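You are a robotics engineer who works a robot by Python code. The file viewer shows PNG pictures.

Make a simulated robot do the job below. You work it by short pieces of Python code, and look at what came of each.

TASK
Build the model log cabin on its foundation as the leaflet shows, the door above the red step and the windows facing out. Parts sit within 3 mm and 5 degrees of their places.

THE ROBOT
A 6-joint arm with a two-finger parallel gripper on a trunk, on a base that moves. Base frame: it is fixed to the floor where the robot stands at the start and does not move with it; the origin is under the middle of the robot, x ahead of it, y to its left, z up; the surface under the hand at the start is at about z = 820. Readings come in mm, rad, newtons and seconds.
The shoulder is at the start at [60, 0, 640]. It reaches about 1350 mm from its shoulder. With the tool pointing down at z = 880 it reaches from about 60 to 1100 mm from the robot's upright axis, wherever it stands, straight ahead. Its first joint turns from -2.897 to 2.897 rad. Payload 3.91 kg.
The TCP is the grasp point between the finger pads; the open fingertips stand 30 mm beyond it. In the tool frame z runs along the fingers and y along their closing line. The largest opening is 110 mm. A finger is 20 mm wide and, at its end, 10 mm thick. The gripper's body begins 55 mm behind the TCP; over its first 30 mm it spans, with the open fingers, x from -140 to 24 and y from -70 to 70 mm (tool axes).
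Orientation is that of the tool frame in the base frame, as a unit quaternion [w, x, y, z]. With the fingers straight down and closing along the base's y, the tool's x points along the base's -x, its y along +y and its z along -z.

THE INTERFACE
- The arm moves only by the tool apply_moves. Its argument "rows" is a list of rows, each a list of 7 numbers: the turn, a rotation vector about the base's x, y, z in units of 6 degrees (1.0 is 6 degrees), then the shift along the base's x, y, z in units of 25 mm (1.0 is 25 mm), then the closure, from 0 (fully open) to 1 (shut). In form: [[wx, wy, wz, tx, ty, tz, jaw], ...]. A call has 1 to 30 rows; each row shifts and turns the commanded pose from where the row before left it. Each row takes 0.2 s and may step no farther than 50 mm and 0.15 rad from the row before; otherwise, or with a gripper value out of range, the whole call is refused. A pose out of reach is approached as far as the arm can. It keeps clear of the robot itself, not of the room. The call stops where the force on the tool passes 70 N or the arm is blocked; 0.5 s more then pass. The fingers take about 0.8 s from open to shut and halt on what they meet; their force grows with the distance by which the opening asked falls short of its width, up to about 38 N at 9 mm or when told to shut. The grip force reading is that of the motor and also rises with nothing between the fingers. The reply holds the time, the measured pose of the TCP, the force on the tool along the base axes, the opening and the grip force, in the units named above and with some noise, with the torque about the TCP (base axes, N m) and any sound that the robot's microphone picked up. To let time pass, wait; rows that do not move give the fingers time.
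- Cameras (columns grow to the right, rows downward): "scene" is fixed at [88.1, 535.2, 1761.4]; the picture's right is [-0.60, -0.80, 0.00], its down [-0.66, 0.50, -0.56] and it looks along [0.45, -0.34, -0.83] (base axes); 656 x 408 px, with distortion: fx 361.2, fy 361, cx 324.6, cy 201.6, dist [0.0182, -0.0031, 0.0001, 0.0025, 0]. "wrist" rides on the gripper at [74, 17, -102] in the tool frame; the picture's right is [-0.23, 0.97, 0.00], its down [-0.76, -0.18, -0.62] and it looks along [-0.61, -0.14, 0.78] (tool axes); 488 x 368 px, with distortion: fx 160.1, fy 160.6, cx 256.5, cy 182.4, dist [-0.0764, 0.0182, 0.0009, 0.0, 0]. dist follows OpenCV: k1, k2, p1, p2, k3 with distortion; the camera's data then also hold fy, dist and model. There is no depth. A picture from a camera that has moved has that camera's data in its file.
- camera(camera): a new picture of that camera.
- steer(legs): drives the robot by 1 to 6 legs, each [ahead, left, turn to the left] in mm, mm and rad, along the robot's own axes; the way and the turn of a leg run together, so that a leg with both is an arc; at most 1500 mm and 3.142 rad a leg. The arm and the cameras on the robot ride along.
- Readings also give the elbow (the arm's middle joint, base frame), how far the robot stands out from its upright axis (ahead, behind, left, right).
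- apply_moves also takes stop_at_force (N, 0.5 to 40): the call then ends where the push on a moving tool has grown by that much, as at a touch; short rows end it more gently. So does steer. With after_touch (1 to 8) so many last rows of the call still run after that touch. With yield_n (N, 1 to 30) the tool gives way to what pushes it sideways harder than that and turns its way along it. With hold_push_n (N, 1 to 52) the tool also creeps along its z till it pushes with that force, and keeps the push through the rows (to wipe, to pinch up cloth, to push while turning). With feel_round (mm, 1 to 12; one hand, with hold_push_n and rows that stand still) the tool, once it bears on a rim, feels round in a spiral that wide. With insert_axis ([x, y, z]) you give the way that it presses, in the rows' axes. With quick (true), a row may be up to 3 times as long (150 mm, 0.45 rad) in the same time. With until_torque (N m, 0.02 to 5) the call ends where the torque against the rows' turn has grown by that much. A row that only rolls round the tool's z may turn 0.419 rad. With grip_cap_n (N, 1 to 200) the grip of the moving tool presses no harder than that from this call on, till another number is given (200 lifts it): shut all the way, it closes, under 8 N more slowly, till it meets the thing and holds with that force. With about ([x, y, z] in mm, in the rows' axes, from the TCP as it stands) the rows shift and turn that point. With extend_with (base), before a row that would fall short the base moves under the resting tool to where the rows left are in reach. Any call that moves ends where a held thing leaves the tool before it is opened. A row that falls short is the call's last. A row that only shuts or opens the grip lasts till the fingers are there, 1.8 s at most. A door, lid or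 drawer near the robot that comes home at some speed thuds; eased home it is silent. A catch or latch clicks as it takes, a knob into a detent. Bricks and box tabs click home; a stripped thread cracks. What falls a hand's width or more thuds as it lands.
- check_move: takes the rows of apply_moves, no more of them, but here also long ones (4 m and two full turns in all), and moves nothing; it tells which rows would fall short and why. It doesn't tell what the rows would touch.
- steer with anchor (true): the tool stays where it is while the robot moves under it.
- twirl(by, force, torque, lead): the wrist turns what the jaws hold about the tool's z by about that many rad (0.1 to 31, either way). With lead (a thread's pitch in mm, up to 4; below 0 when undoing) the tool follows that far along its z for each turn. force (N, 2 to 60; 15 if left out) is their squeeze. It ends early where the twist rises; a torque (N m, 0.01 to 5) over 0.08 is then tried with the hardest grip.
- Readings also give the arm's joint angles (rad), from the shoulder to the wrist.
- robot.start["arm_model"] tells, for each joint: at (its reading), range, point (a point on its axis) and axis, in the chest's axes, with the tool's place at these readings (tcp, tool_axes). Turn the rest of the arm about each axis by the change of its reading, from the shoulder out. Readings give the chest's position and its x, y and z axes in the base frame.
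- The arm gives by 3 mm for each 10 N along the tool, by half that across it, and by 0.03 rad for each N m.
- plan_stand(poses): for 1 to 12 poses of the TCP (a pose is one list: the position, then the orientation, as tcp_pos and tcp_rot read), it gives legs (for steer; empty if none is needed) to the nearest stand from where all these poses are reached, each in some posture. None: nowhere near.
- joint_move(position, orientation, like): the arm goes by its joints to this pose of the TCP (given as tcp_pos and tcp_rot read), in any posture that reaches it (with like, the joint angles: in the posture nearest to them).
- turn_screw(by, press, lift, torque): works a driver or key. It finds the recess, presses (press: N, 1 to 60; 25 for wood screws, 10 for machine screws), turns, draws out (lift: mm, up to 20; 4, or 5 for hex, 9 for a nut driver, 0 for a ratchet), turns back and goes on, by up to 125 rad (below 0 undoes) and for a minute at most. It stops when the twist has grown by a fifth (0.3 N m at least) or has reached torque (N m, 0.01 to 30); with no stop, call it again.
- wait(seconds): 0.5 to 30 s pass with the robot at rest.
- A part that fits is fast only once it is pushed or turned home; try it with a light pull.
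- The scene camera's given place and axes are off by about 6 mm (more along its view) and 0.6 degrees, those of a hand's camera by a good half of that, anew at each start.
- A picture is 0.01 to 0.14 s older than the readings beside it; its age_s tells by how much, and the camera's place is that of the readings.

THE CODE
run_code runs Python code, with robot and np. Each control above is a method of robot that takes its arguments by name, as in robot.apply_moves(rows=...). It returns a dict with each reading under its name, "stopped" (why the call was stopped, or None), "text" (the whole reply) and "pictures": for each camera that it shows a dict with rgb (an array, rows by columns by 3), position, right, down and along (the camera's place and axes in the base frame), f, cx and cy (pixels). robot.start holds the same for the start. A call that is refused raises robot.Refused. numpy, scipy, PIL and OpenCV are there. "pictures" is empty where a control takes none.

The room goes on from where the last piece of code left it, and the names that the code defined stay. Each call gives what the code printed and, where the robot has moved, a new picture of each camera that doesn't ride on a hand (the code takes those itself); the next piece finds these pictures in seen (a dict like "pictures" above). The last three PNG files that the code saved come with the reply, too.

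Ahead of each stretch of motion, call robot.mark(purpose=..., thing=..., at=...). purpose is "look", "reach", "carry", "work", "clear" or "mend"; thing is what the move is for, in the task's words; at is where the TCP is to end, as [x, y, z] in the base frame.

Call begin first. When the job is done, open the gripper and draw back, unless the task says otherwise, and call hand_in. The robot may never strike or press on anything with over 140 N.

Request:
begin()

```text
The code runs in /workdir/runs/start0.
clock: 0.0
tcp_pos: [525.4, -276.8, 1104.7]
tcp_rot: [0.0, 0.0, 1.0, 0.0]
force: [0.0, -0.1, 0.5]
ft_torque: [0.03, -0.02, 0.02]
width: 109.7
gripper_force: 0.0
joint angles: [0.538, -0.087, 0.0, 1.604, 0.002, 1.623, -0.538]
elbow: [53.9, 5.4, 1237.0]
robot x, y, heading: [-1.1, -1.4, 0.0]
stands out: [668.0, 305.0, 305.0, 347.0]
chest position: [62.1, -0.6, 638.2]
chest axes: [[1.0, 0.0, -0.0024], [0.0, 1.0, 0.0008], [0.0024, -0.0008, 1.0]]
at 0 s; pictures: scene
```

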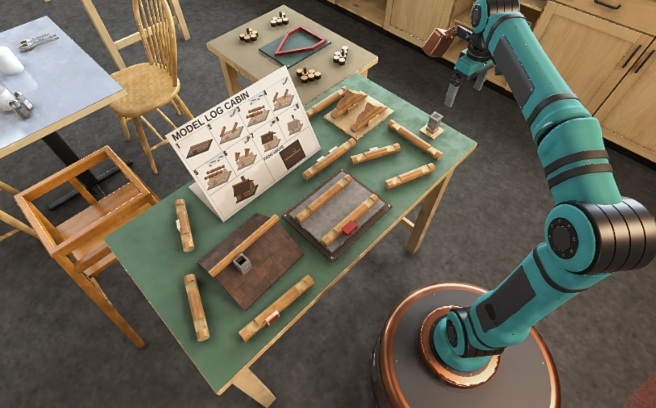

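```python
import numpy as np, cv2
from PIL import Image
print(robot.start.keys())
print(robot.start['arm_model'])
r=robot.camera(camera='scene'); print(r['text'])
S=r['pictures']['scene']
print({k:v for k,v in S.items() if k!='rgb'})
r=robot.camera(camera='wrist'); print(r['text'])
W=r['pictures']['wrist']
print({k:v for k,v in W.items() if k!='rgb'})
def save(img,name,box=None,s=3):
    a=img
    if box is not None:
        a=img[box[1]:box[3],box[0]:box[2]]
    Image.fromarray(a).resize((int(a.shape[1]*s),int(a.shape[0]*s)),Image.BICUBIC).save(name)
save(S['rgb'],'s1.png',(140,50,490,360),4)
save(S['rgb'],'s2.png',(160,60,330,230),8)
save(W['rgb'],'w1.png',None,3)
```

```text
dict_keys(['stopped', 'text', 'clock', 'tcp_pos', 'tcp_rot', 'force', 'ft_torque', 'width', 'gripper_force', 'joint angles', 'elbow', 'robot x, y, heading', 'stands out', 'chest position', 'chest axes', 'pictures', 'arm_model'])
{'at': [0.53756, -0.08692, 0.0, 1.60308, 0.00105, 1.62385, -0.53721], 'range': [[-2.86234, 2.86234], [-1.46608, 2.05949], [0.0, 0.0], [0.03491, 2.56563], [-2.86234, 2.86234], [-2.00713, 2.00713], [-3.00197, 3.00197]], 'point': [[-1.2, 0.4, -149.3], [-1.5, 0.5, 0.7], [-15.2, 8.6, 177.8], [-7.6, 3.8, 595.2], [140.3, -84.4, 651.4], [459.4, -274.6, 672.6], [459.7, -274.7, 602.6]], 'axis': [[0.0024, -0.0008, -1.0], [0.5121, 0.8589, 0.0005], [0.0, 0.0, 0.0], [0.5121, 0.8589, 0.0005], [0.8575, -0.5113, 0.057], [0.512, 0.859, 0.0016], [0.0042, -0.0007, -1.0]], 'slides': [False, False, False, False, False, False, False], 'tcp': [460.3, -274.8, 467.6], 'tool_axes': [[-1.0, 0.0004, -0.0042], [0.0004, 1.0, -0.0007], [0.0042, -0.0007, -1.0]]}
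taken
{'position': array([  88.1,  535.2, 1761.4]), 'right': array([-0.6014, -0.7989,  0.    ]), 'down': array([-0.6595,  0.4964, -0.5645]), 'along': array([ 0.451 , -0.3395, -0.8254]), 'f': 361.2, 'cx': 324.6, 'cy': 201.6, 'fy': 361.0, 'dist': array([ 0.0182, -0.0031,  0.0001,  0.0025,  0.    ]), 'model': 'radial', 'age_s': 0.036}
taken
{'position': array([ 451.4, -259.8, 1205.5]), 'right': array([ 2.273e-01,  9.739e-01, -4.000e-04]), 'down': array([ 0.7625, -0.1778,  0.622 ]), 'along': array([ 0.6057, -0.1416, -0.783 ]), 'f': 160.1, 'cx': 256.5, 'cy': 182.4, 'fy': 160.6, 'dist': array([-0.0764,  0.0182,  0.0009,  0.    ,  0.    ]), 'model': 'radial', 'age_s': 0.042}
at 0 s; pictures: s1.png, s2.png, w1.png
```

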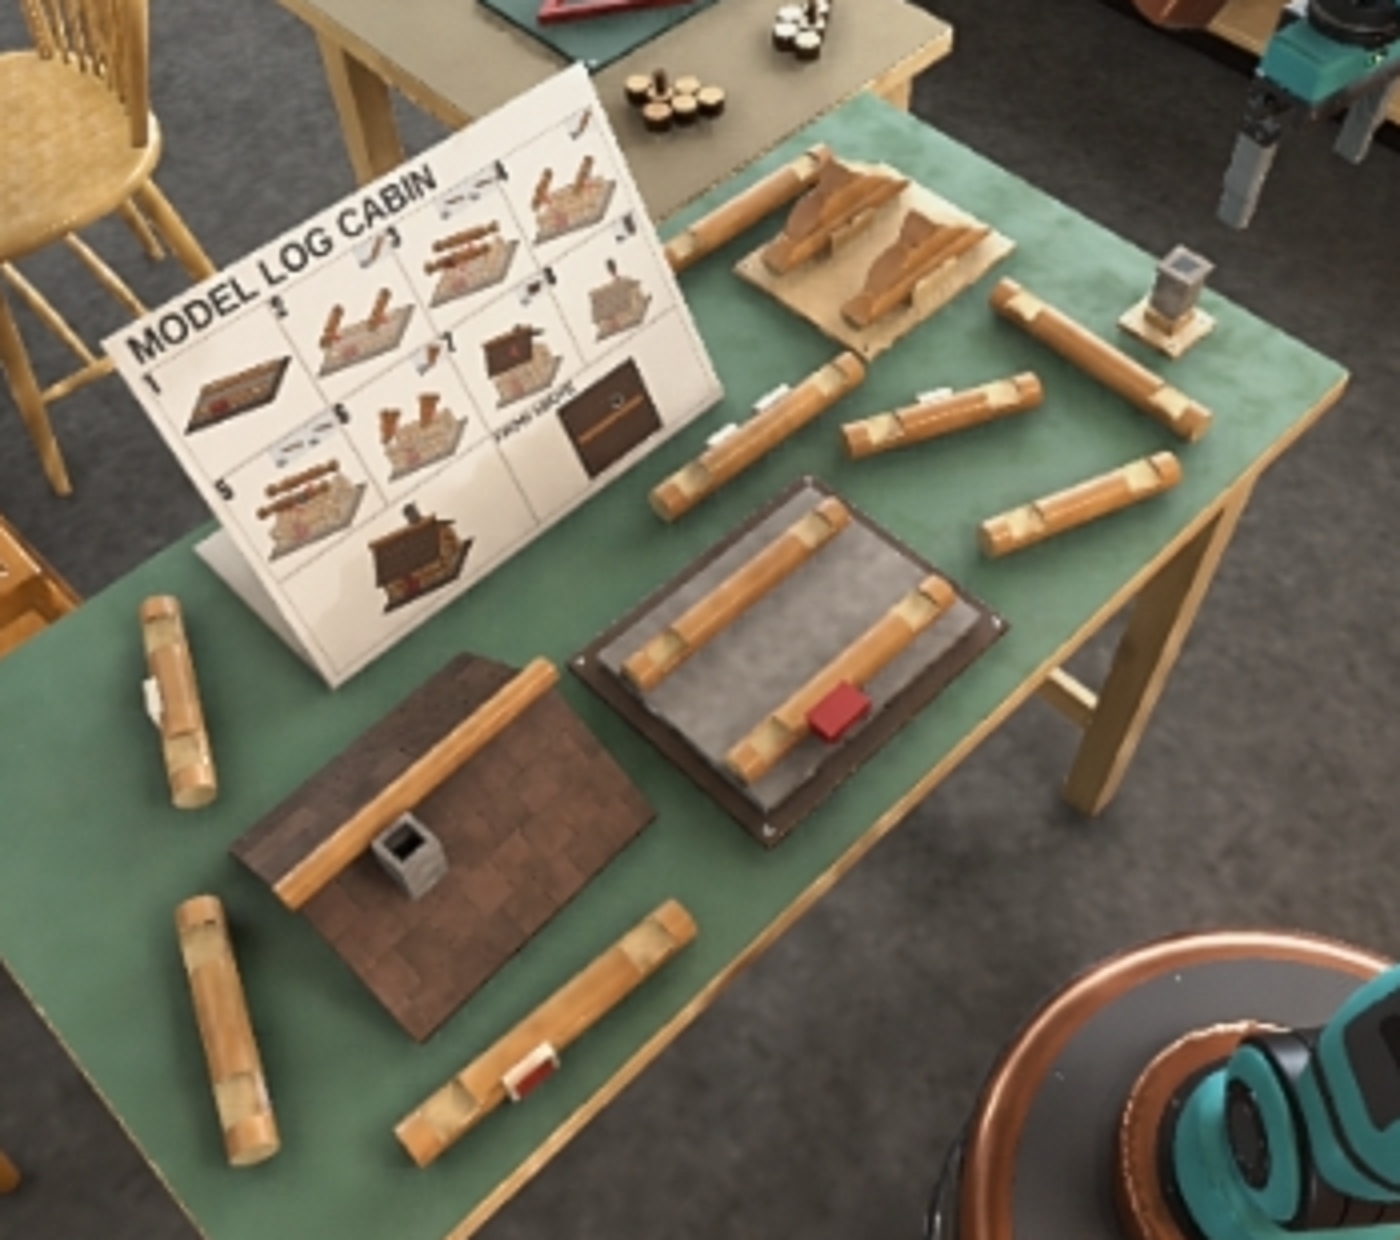

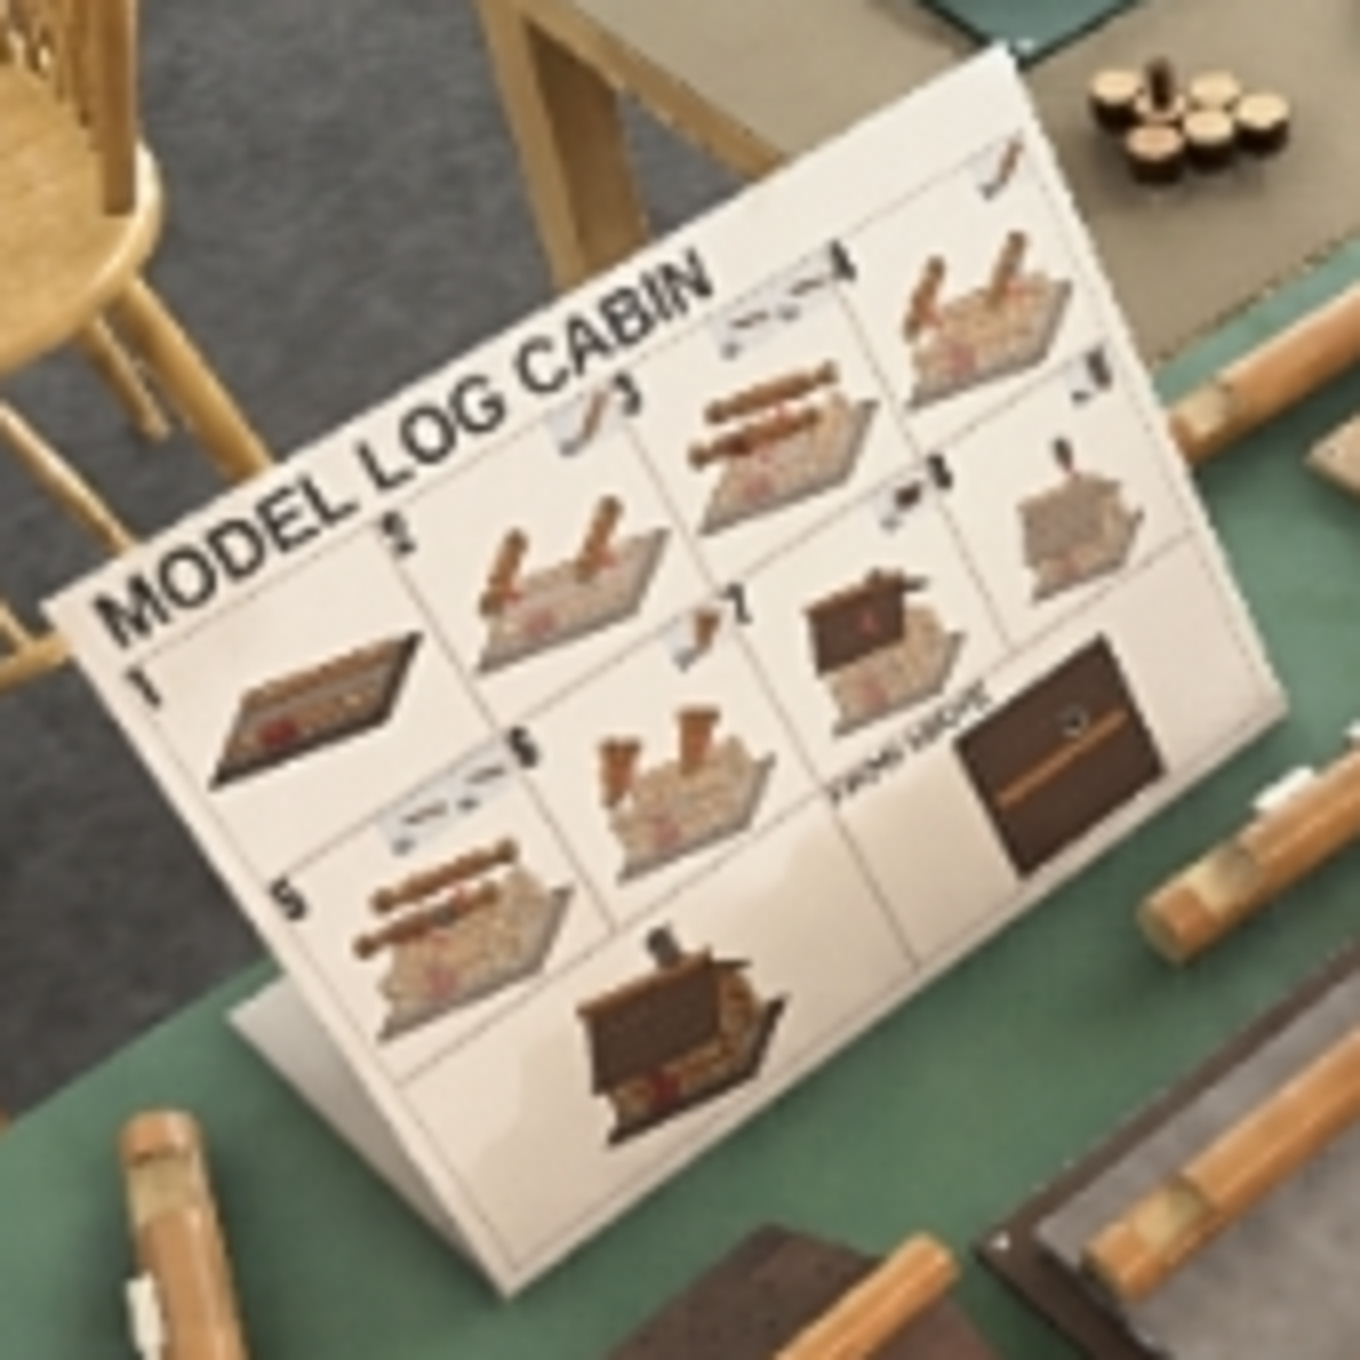

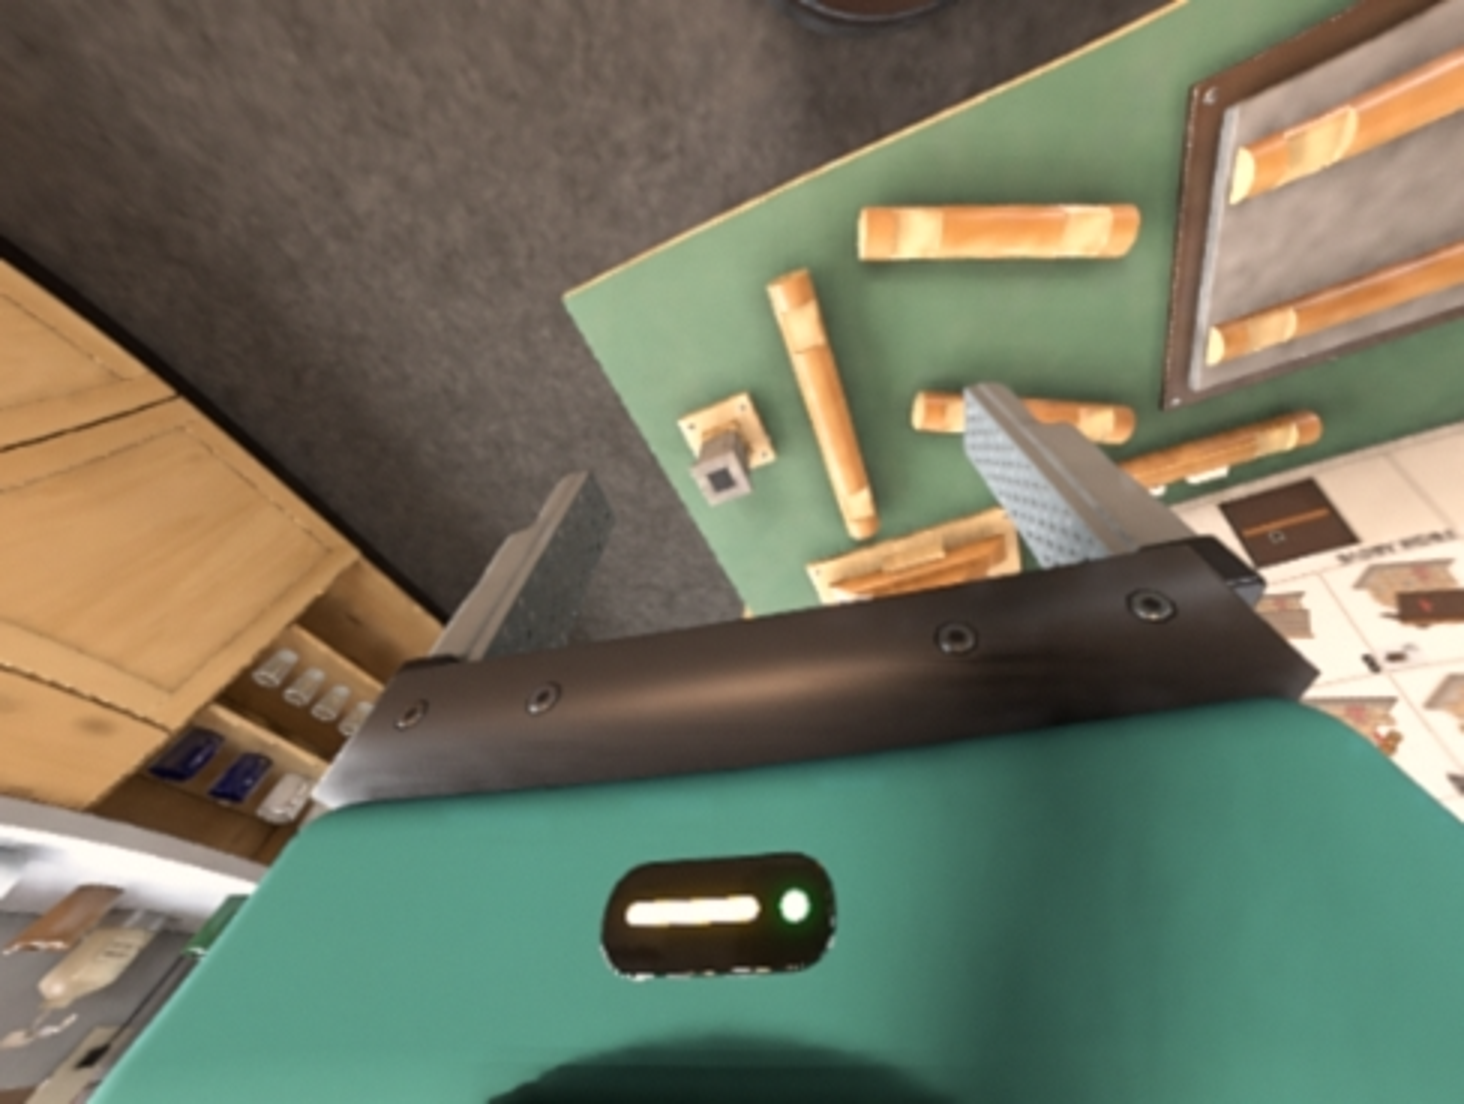

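```python
def avgpic(cam,n=8):
    ps=[robot.camera(camera=cam)['pictures'][cam] for _ in range(n)]
    P=dict(ps[-1]); P['rgb']=np.clip(np.mean([p['rgb'].astype(float) for p in ps],0)+.5,0,255).astype(np.uint8)
    P['rgbf']=np.mean([p['rgb'].astype(np.float32) for p in ps],0)
    P['position']=np.mean([p['position'] for p in ps],0)
    for k in ('right','down','along'):
        v=np.mean([p[k] for p in ps],0); P[k]=v/np.linalg.norm(v)
    return P
def Kof(P): return np.array([[P['f'],0,P['cx']],[0,P['fy'],P['cy']],[0,0,1.]])
def Rof(P): return np.array([P['right'],P['down'],P['along']])
def proj(P,X):
    X=np.asarray(X,float); sh=X.shape[:-1]
    c=(X.reshape(-1,3)-P['position'])@Rof(P).T
    x=c[:,0]/c[:,2]; y=c[:,1]/c[:,2]; r2=x*x+y*y
    k1,k2,p1,p2,k3=P['dist']
    d=1+k1*r2+k2*r2**2+k3*r2**3
    xd=x*d+2*p1*x*y+p2*(r2+2*x*x); yd=y*d+p1*(r2+2*y*y)+2*p2*x*y
    uv=np.stack([P['f']*xd+P['cx'],P['fy']*yd+P['cy']],-1)
    uv[(c[:,2]<=1)]=-1e4
    return uv.reshape(sh+(2,))
def ray(P,uv):
    uv=np.asarray(uv,float).reshape(-1,1,2)
    n=cv2.undistortPointsIter(uv,Kof(P),np.array(P['dist']),None,None,(3,100,1e-9)).reshape(-1,2)
    d=np.c_[n,np.ones(len(n))]@Rof(P)
    return d/np.linalg.norm(d,axis=1,keepdims=True)
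def hit(P,uv,z):
    d=ray(P,uv); t=(z-P['position'][2])/d[:,2]
    return P['position']+d*t[:,None]
def tri(obs):
    A=np.zeros((3,3));b=np.zeros(3)
    for P,uv in obs:
        d=ray(P,uv)[0]; M=np.eye(3)-np.outer(d,d); A+=M; b+=M@P['position']
    X=np.linalg.solve(A,b)
    return X,[np.round(proj(P,X)-np.array(uv),2) for P,uv in obs]
def top(P,z,xr,yr,s=2,name=None,grid=50):
    # up = +x, left = +y
    xs=np.arange(xr[1],xr[0],-1/s); ys=np.arange(yr[1],yr[0],-1/s)
    X,Y=np.meshgrid(xs,ys,indexing='ij')
    uv=proj(P,np.stack([X,Y,np.full_like(X,z)],-1)).astype(np.float32)
    im=cv2.remap(P['rgb'],uv[...,0],uv[...,1],cv2.INTER_CUBIC).copy()
    if grid:
        ov=im.copy()
        for x in np.arange(np.ceil(xr[0]/grid)*grid,xr[1],grid):
            r=int(round((xr[1]-x)*s)); cv2.line(ov,(0,r),(im.shape[1],r),(255,255,255),1)
        for y in np.arange(np.ceil(yr[0]/grid)*grid,yr[1],grid):
            c=int(round((yr[1]-y)*s)); cv2.line(ov,(c,0),(c,im.shape[0]),(255,255,255),1)
        im=cv2.addWeighted(im,.7,ov,.3,0)
        for x in np.arange(np.ceil(xr[0]/grid)*grid,xr[1],grid):
            r=int(round((xr[1]-x)*s)); cv2.putText(im,str(int(x)),(2,r-2),0,.45,(255,255,0),1)
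        for y in np.arange(np.ceil(yr[0]/grid)*grid,yr[1],grid):
            c=int(round((yr[1]-y)*s)); cv2.putText(im,str(int(y)),(c+2,12),0,.45,(255,255,0),1)
    if name: Image.fromarray(im).save(name)
    return im
S0=avgpic('scene',12); W0=avgpic('wrist',8)
top(S0,835,(330,1000),(-480,680),1.4,'t1.png')
src=np.float32([[160+42/8,60+600/8],[160+1003/8,60+42/8],[160+1288/8,60+705/8],[160+508/8,60+1303/8]])-0.5
H=cv2.getPerspectiveTransform(src,np.float32([[0,0],[1500,0],[1500,1200],[0,1200]]))
Image.fromarray(cv2.warpPerspective(S0['rgb'],H,(1500,1200),flags=cv2.INTER_LANCZOS4)).save('l1.png')
top(W0,835,(330,900),(-480,200),2,'t2.png')
print(hit(S0,src[2:],820))
```

```text
[[794.98799635  21.21731208 820.        ]
 [727.12847978 440.74605724 820.        ]]
at 0 s; pictures: t1.png, l1.png, t2.png
```

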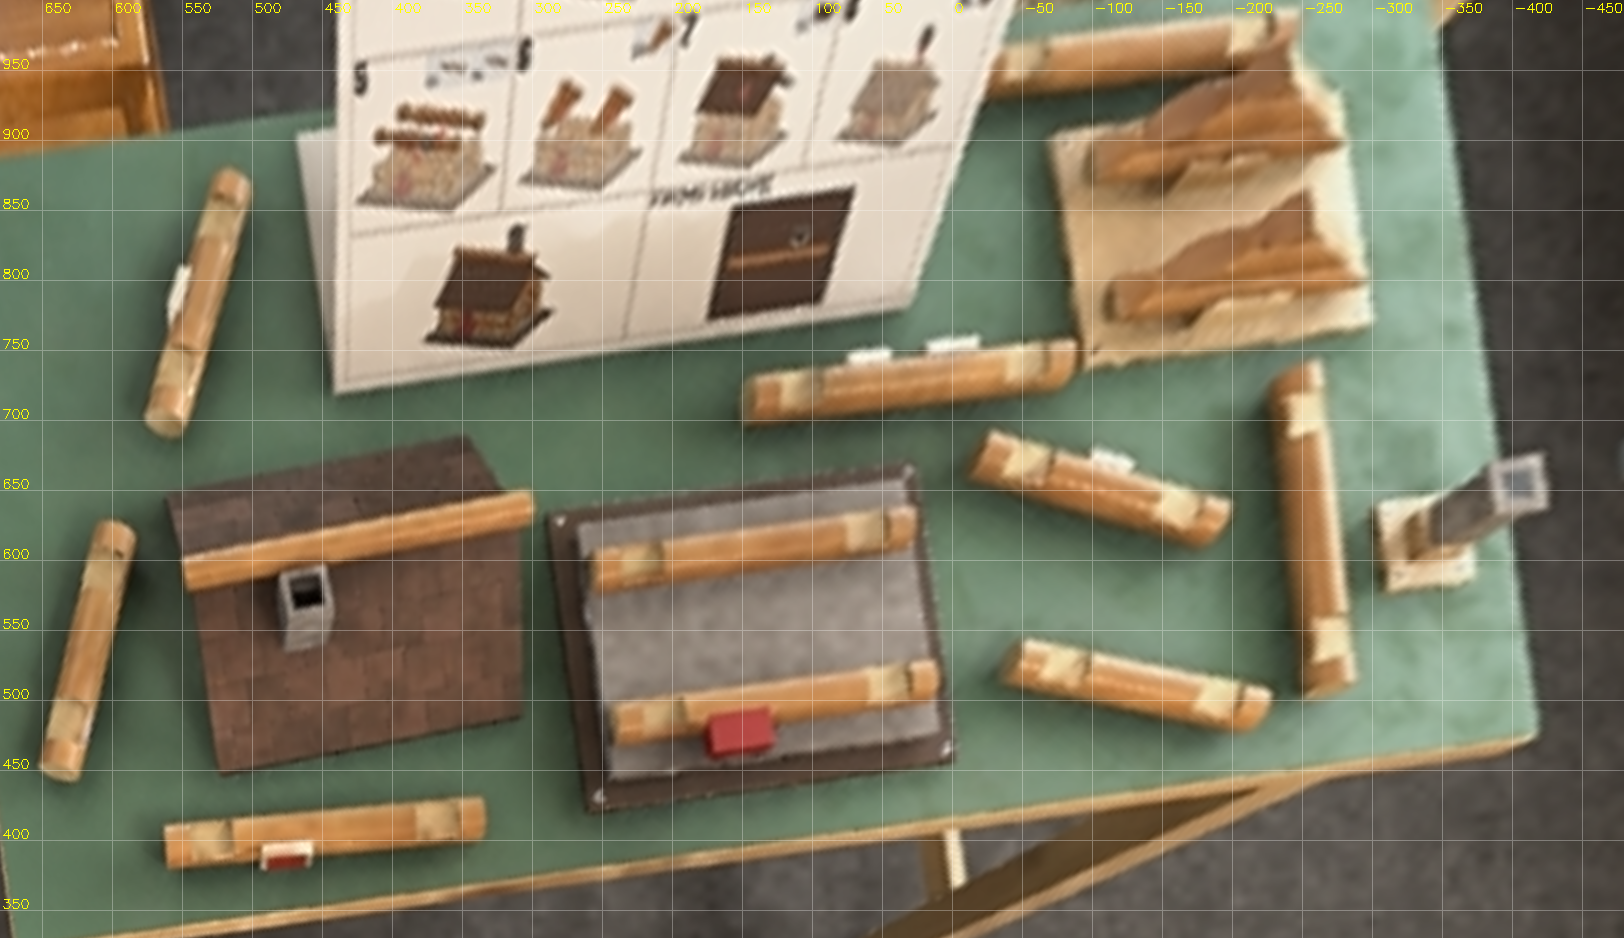

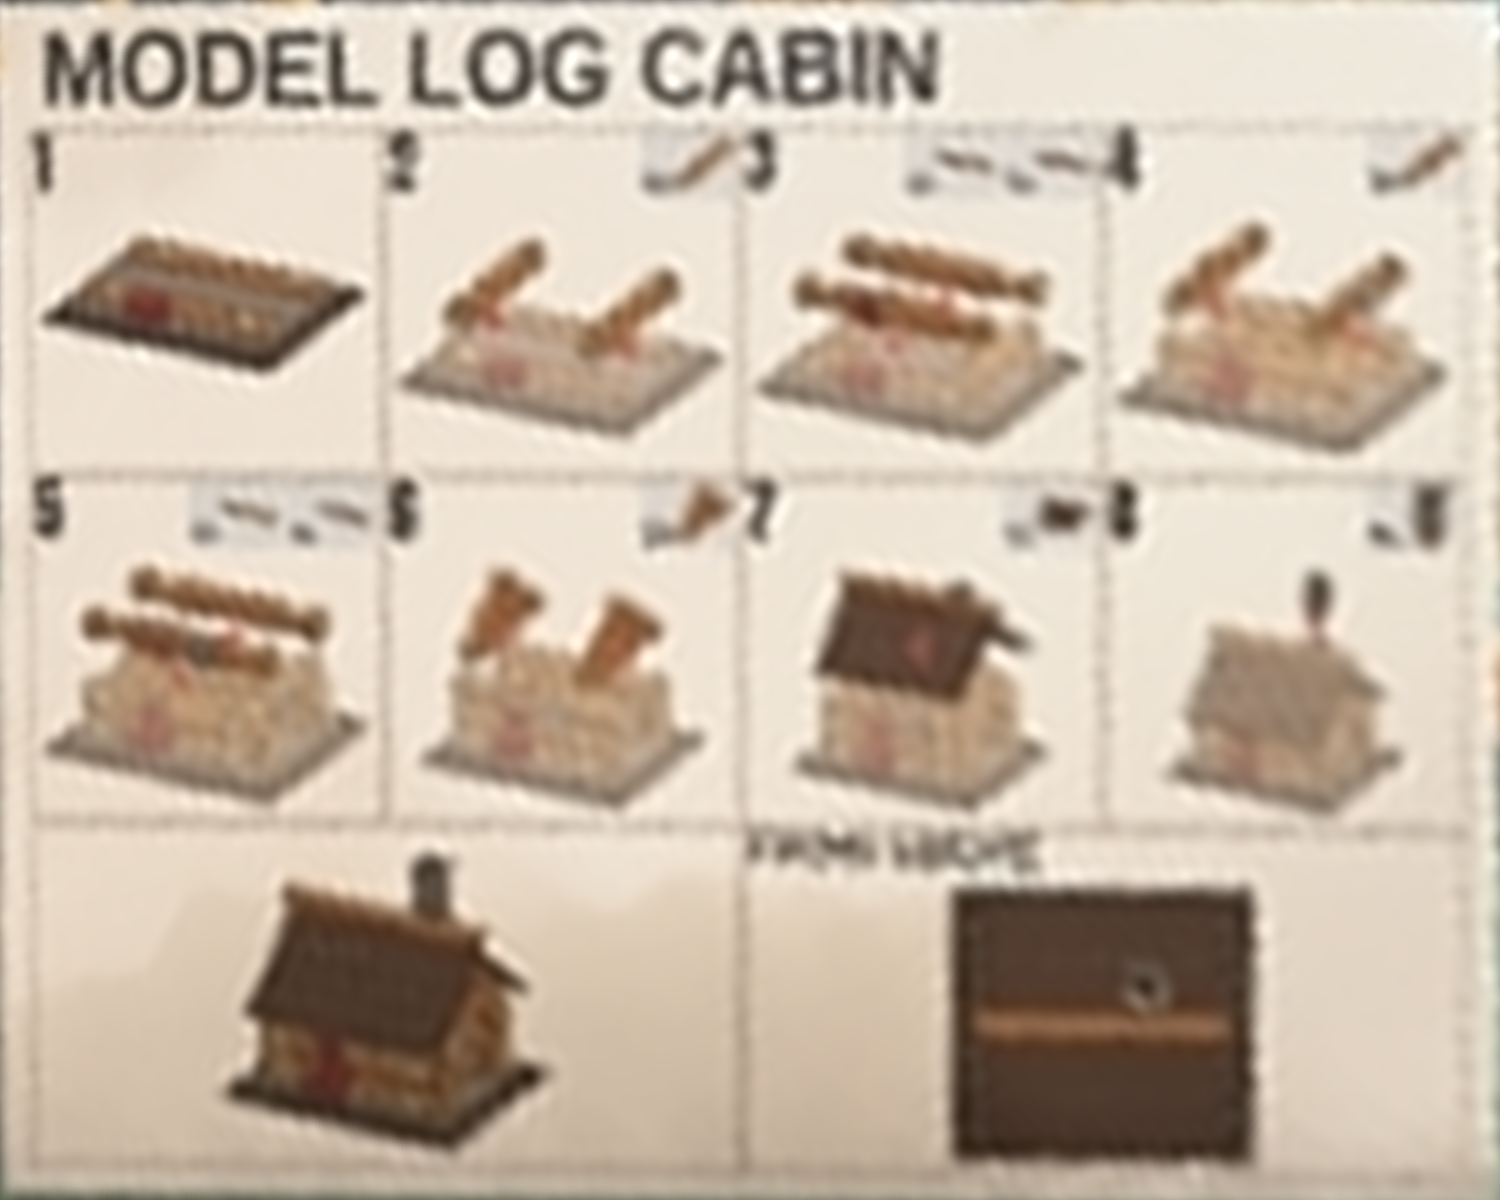

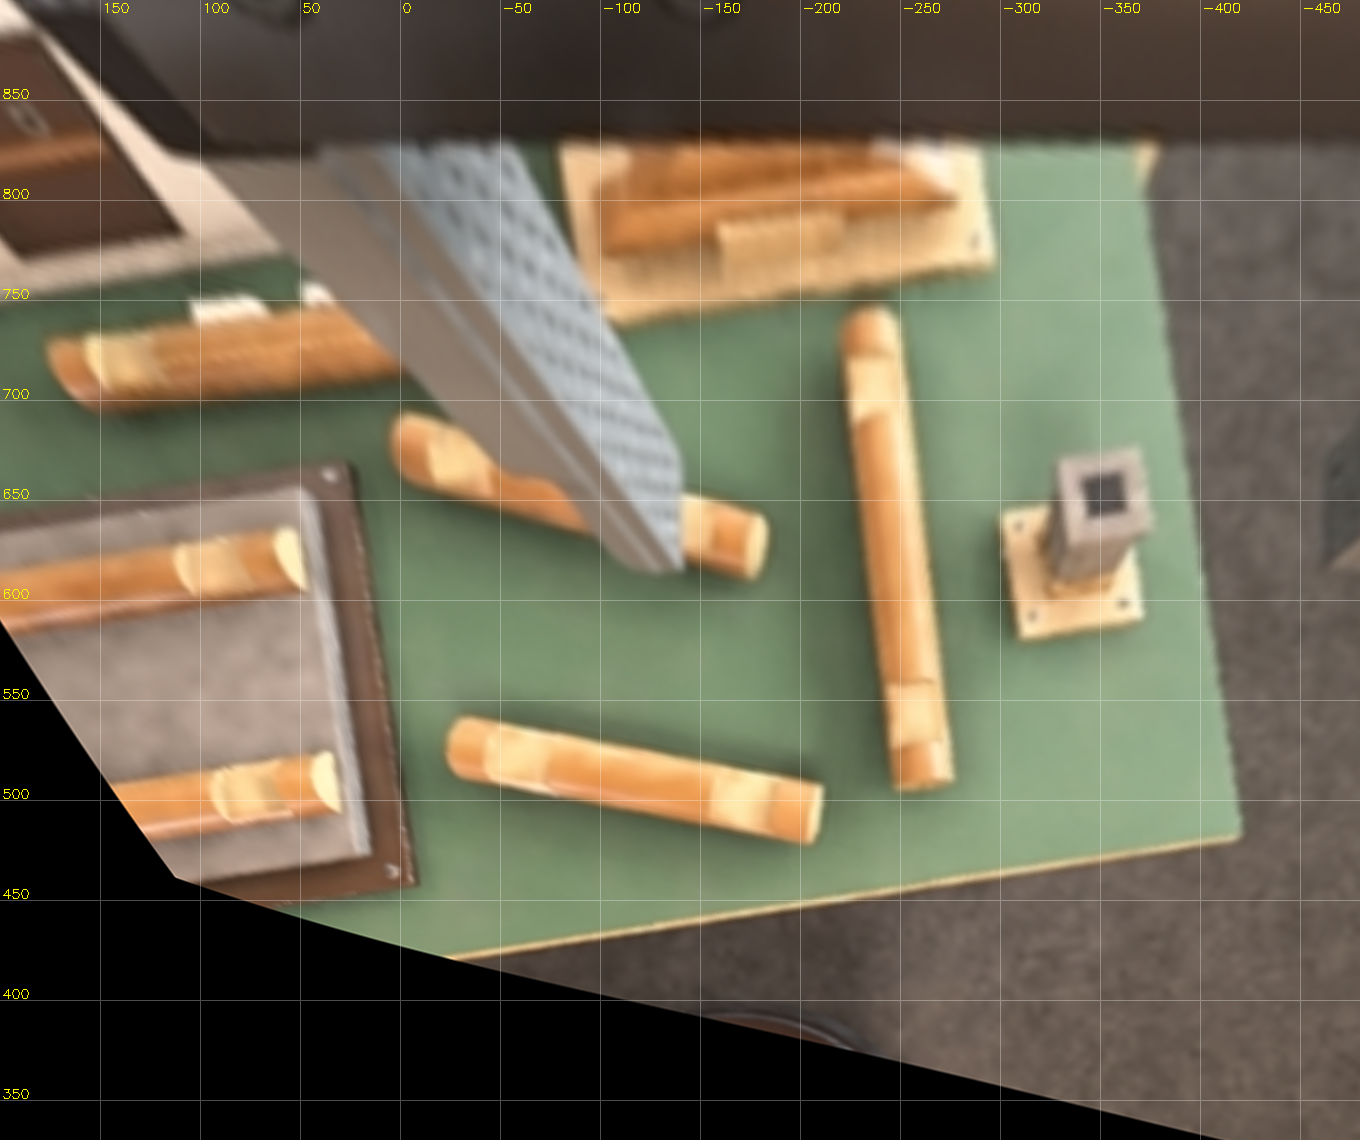

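```python
from scipy.spatial.transform import Rotation as Rot
from scipy.optimize import least_squares
def q2R(q): return Rot.from_quat([q[1],q[2],q[3],q[0]]).as_matrix()
def zoom(P,box,s,name=None,pts=None,lines=None,ticks=10):
    img=P['rgb']
    M=np.float32([[s,0,-(box[0])*s],[0,s,-(box[1])*s]])
    im=cv2.warpAffine(img,M,(int((box[2]-box[0])*s),int((box[3]-box[1])*s)),flags=cv2.INTER_CUBIC).copy()
    f=lambda uv:(int(round((uv[0]-box[0])*s)),int(round((uv[1]-box[1])*s)))
    if ticks:
        for u in range(int(np.ceil(box[0]/ticks))*ticks,box[2],ticks):
            c=f((u,0))[0]; cv2.line(im,(c,0),(c,8),(255,255,0),1); cv2.putText(im,str(u),(c+2,20),0,.4,(255,255,0),1)
        for v in range(int(np.ceil(box[1]/ticks))*ticks,box[3],ticks):
            r=f((0,v))[1]; cv2.line(im,(0,r),(8,r),(255,255,0),1); cv2.putText(im,str(v),(10,r+4),0,.4,(255,255,0),1)
    if pts is not None:
        for uv in np.reshape(pts,(-1,2)):
            if np.abs(uv).max()<3000: cv2.drawMarker(im,f(uv),(0,255,255),cv2.MARKER_CROSS,9,1)
    if lines is not None:
        for L in lines:
            L=np.asarray(L)
            if np.abs(L).max()<3000: cv2.polylines(im,[np.int32([f(p) for p in L])],False,(0,255,255),1,cv2.LINE_AA)
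    if name: Image.fromarray(im).save(name)
    return im
r=robot.camera(camera='wrist'); print(r.keys())
st=robot.start
p0=np.array(st['tcp_pos']);R0=q2R(st['tcp_rot']); print(p0,st['tcp_rot'])
print(R0.T@(W0['position']-p0), Rof(W0)@R0)
tips=np.array([[x,y,30] for x in(-10,10) for y in (-65,-55,55,65)])
zoom(W0,(130,100,430,230),5,'a.png',pts=proj(W0,tips@R0.T+p0))
zoom(S0,(295,75,455,200),9,'b.png')
zoom(S0,(400,0,540,120),8,'c.png')
```

```text
dict_keys(['stopped', 'text', 'taken', 'pictures'])
[ 525.4 -276.8 1104.7] [0.0, 0.0, 1.0, 0.0]
[  74.    17.  -100.8] [[-2.27283334e-01  9.73828592e-01  3.99970671e-04]
 [-7.62536950e-01 -1.77808616e-01 -6.22030141e-01]
 [-6.05696351e-01 -1.41599147e-01  7.82995282e-01]]
at 0 s; pictures: a.png, b.png, c.png
```

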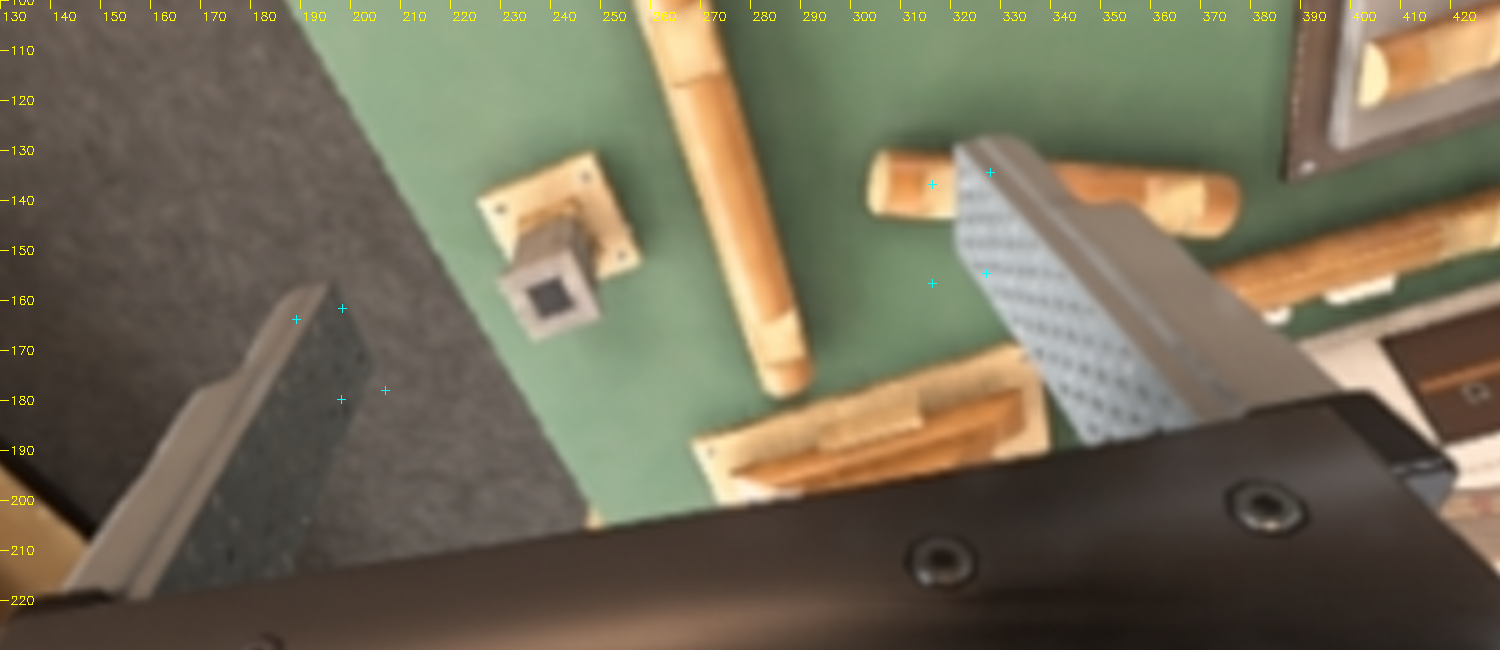

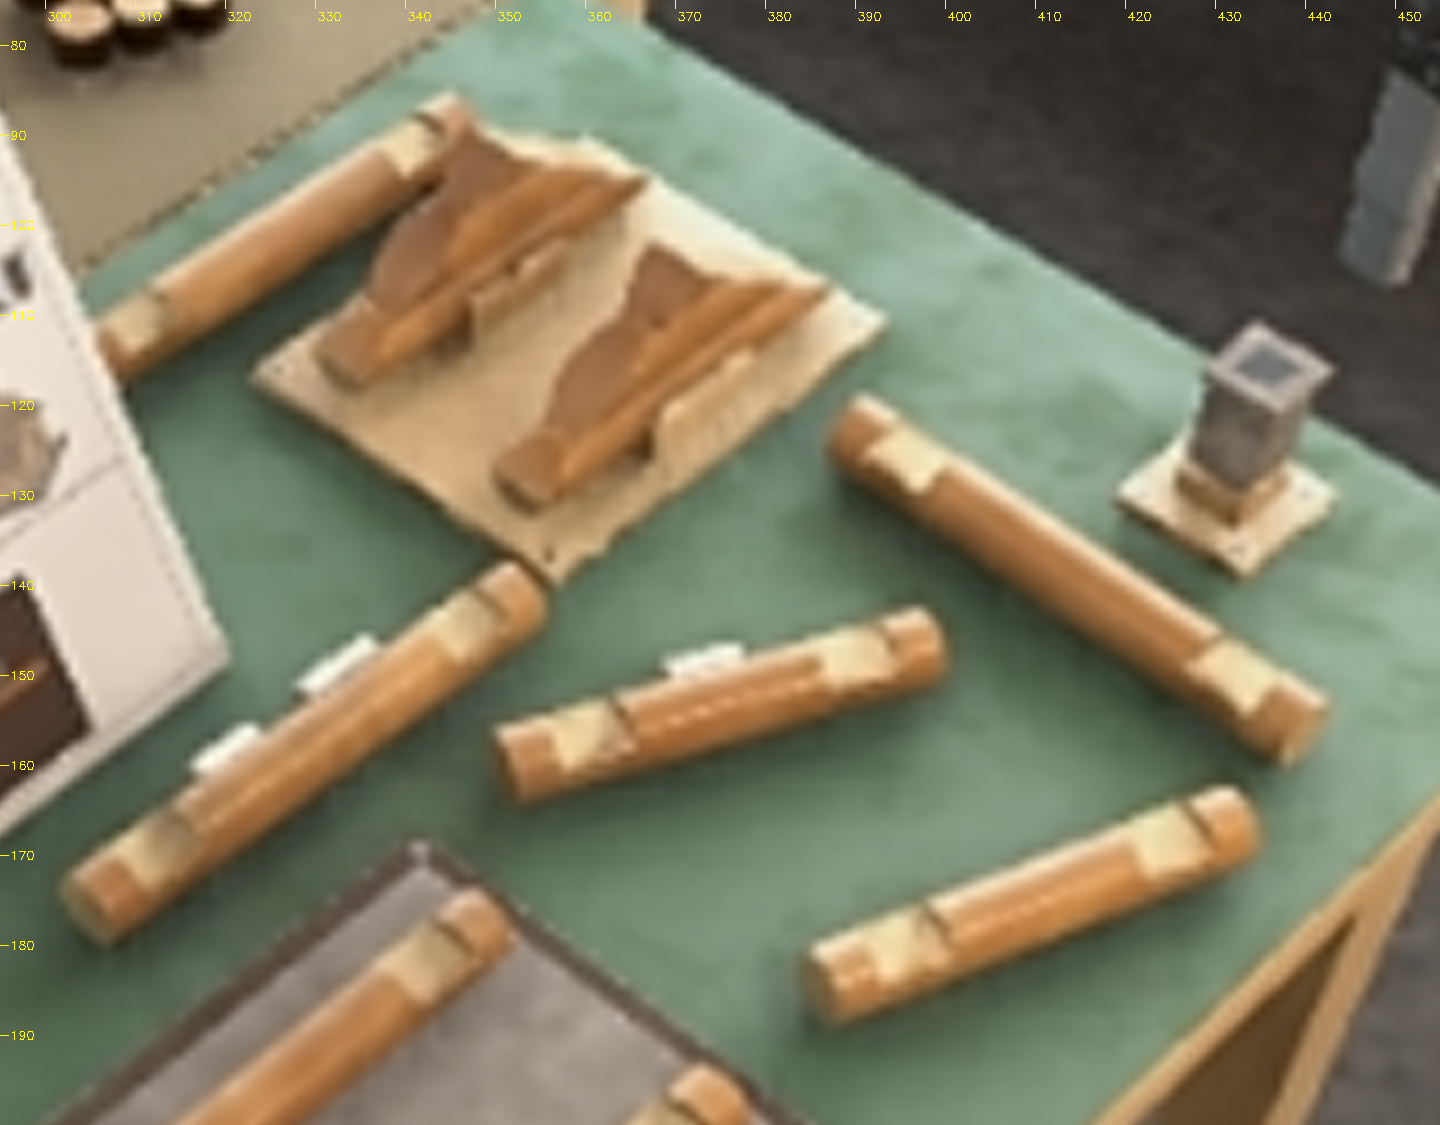

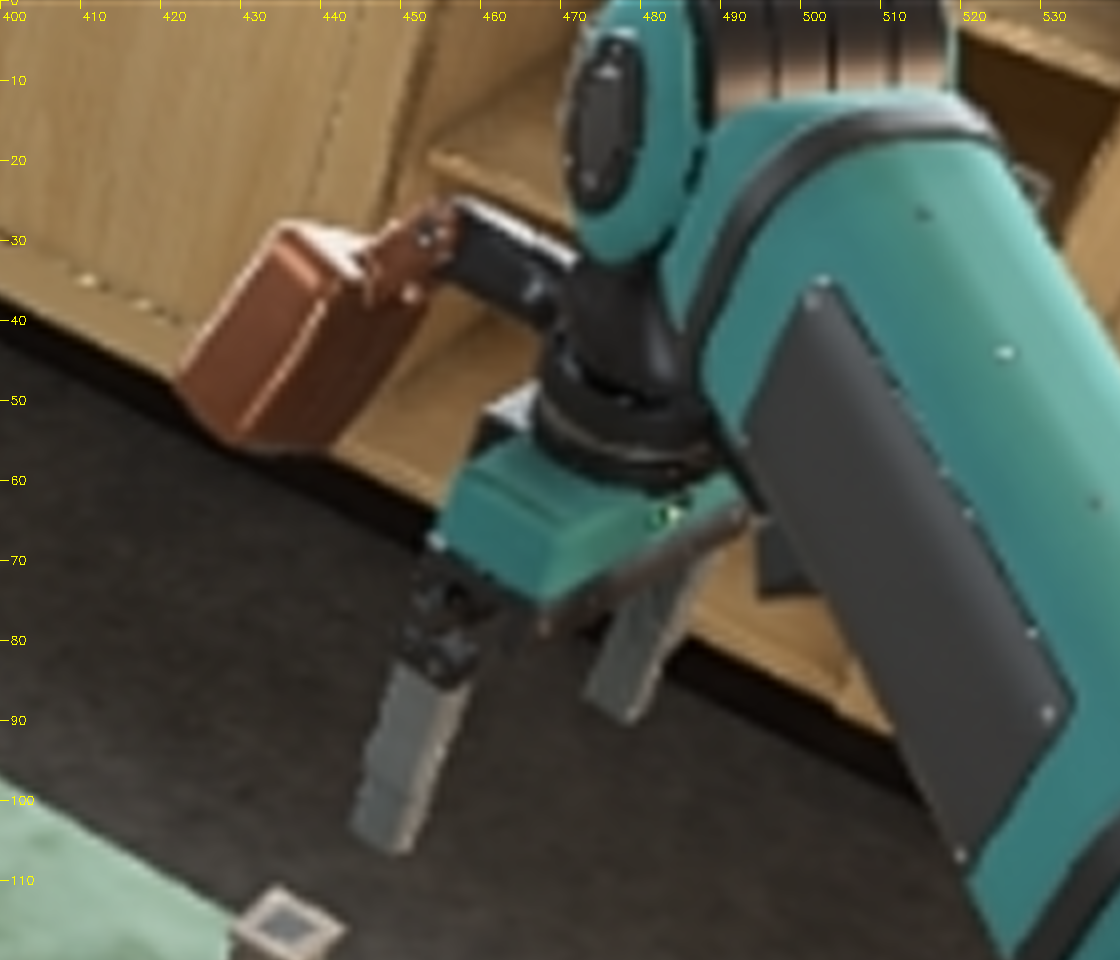

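```python
def hitplane(P,uv,pt,n):
    d=ray(P,uv); t=((np.array(pt)-P['position'])@n)/(d@n); return P['position']+d*t[:,None]
for uv,y in [((321,129),55),((321.5,150),55),((195.5,157),-55),((204.5,174),-55)]:
    X=hitplane(W0,uv,p0+R0@[0,y,0],R0[:,1])[0]; print(np.round(R0.T@(X-p0),1))
print(proj(S0,tips@R0.T+p0).round(1))
print(proj(S0,W0['position']))
zoom(W0,(170,0,488,200),5,'a.png')
zoom(S0,(270,155,410,275),10,'b.png')
zoom(S0,(400,90,490,170),12,'c.png',pts=proj(S0,tips@R0.T+p0))
```

```text
[21.7 55.  17.5]
[ 4.4 55.  15.9]
[ 15.8 -55.   29.1]
[ -4.4 -55.   29.4]
[[472.   84.8]
 [469.7  86.2]
 [443.6 101.5]
 [441.1 102.9]
 [477.4  88.3]
 [475.2  89.7]
 [449.  105.3]
 [446.5 106.7]]
[494.89588472  70.95975445]
at 0 s; pictures: a.png, b.png, c.png
```

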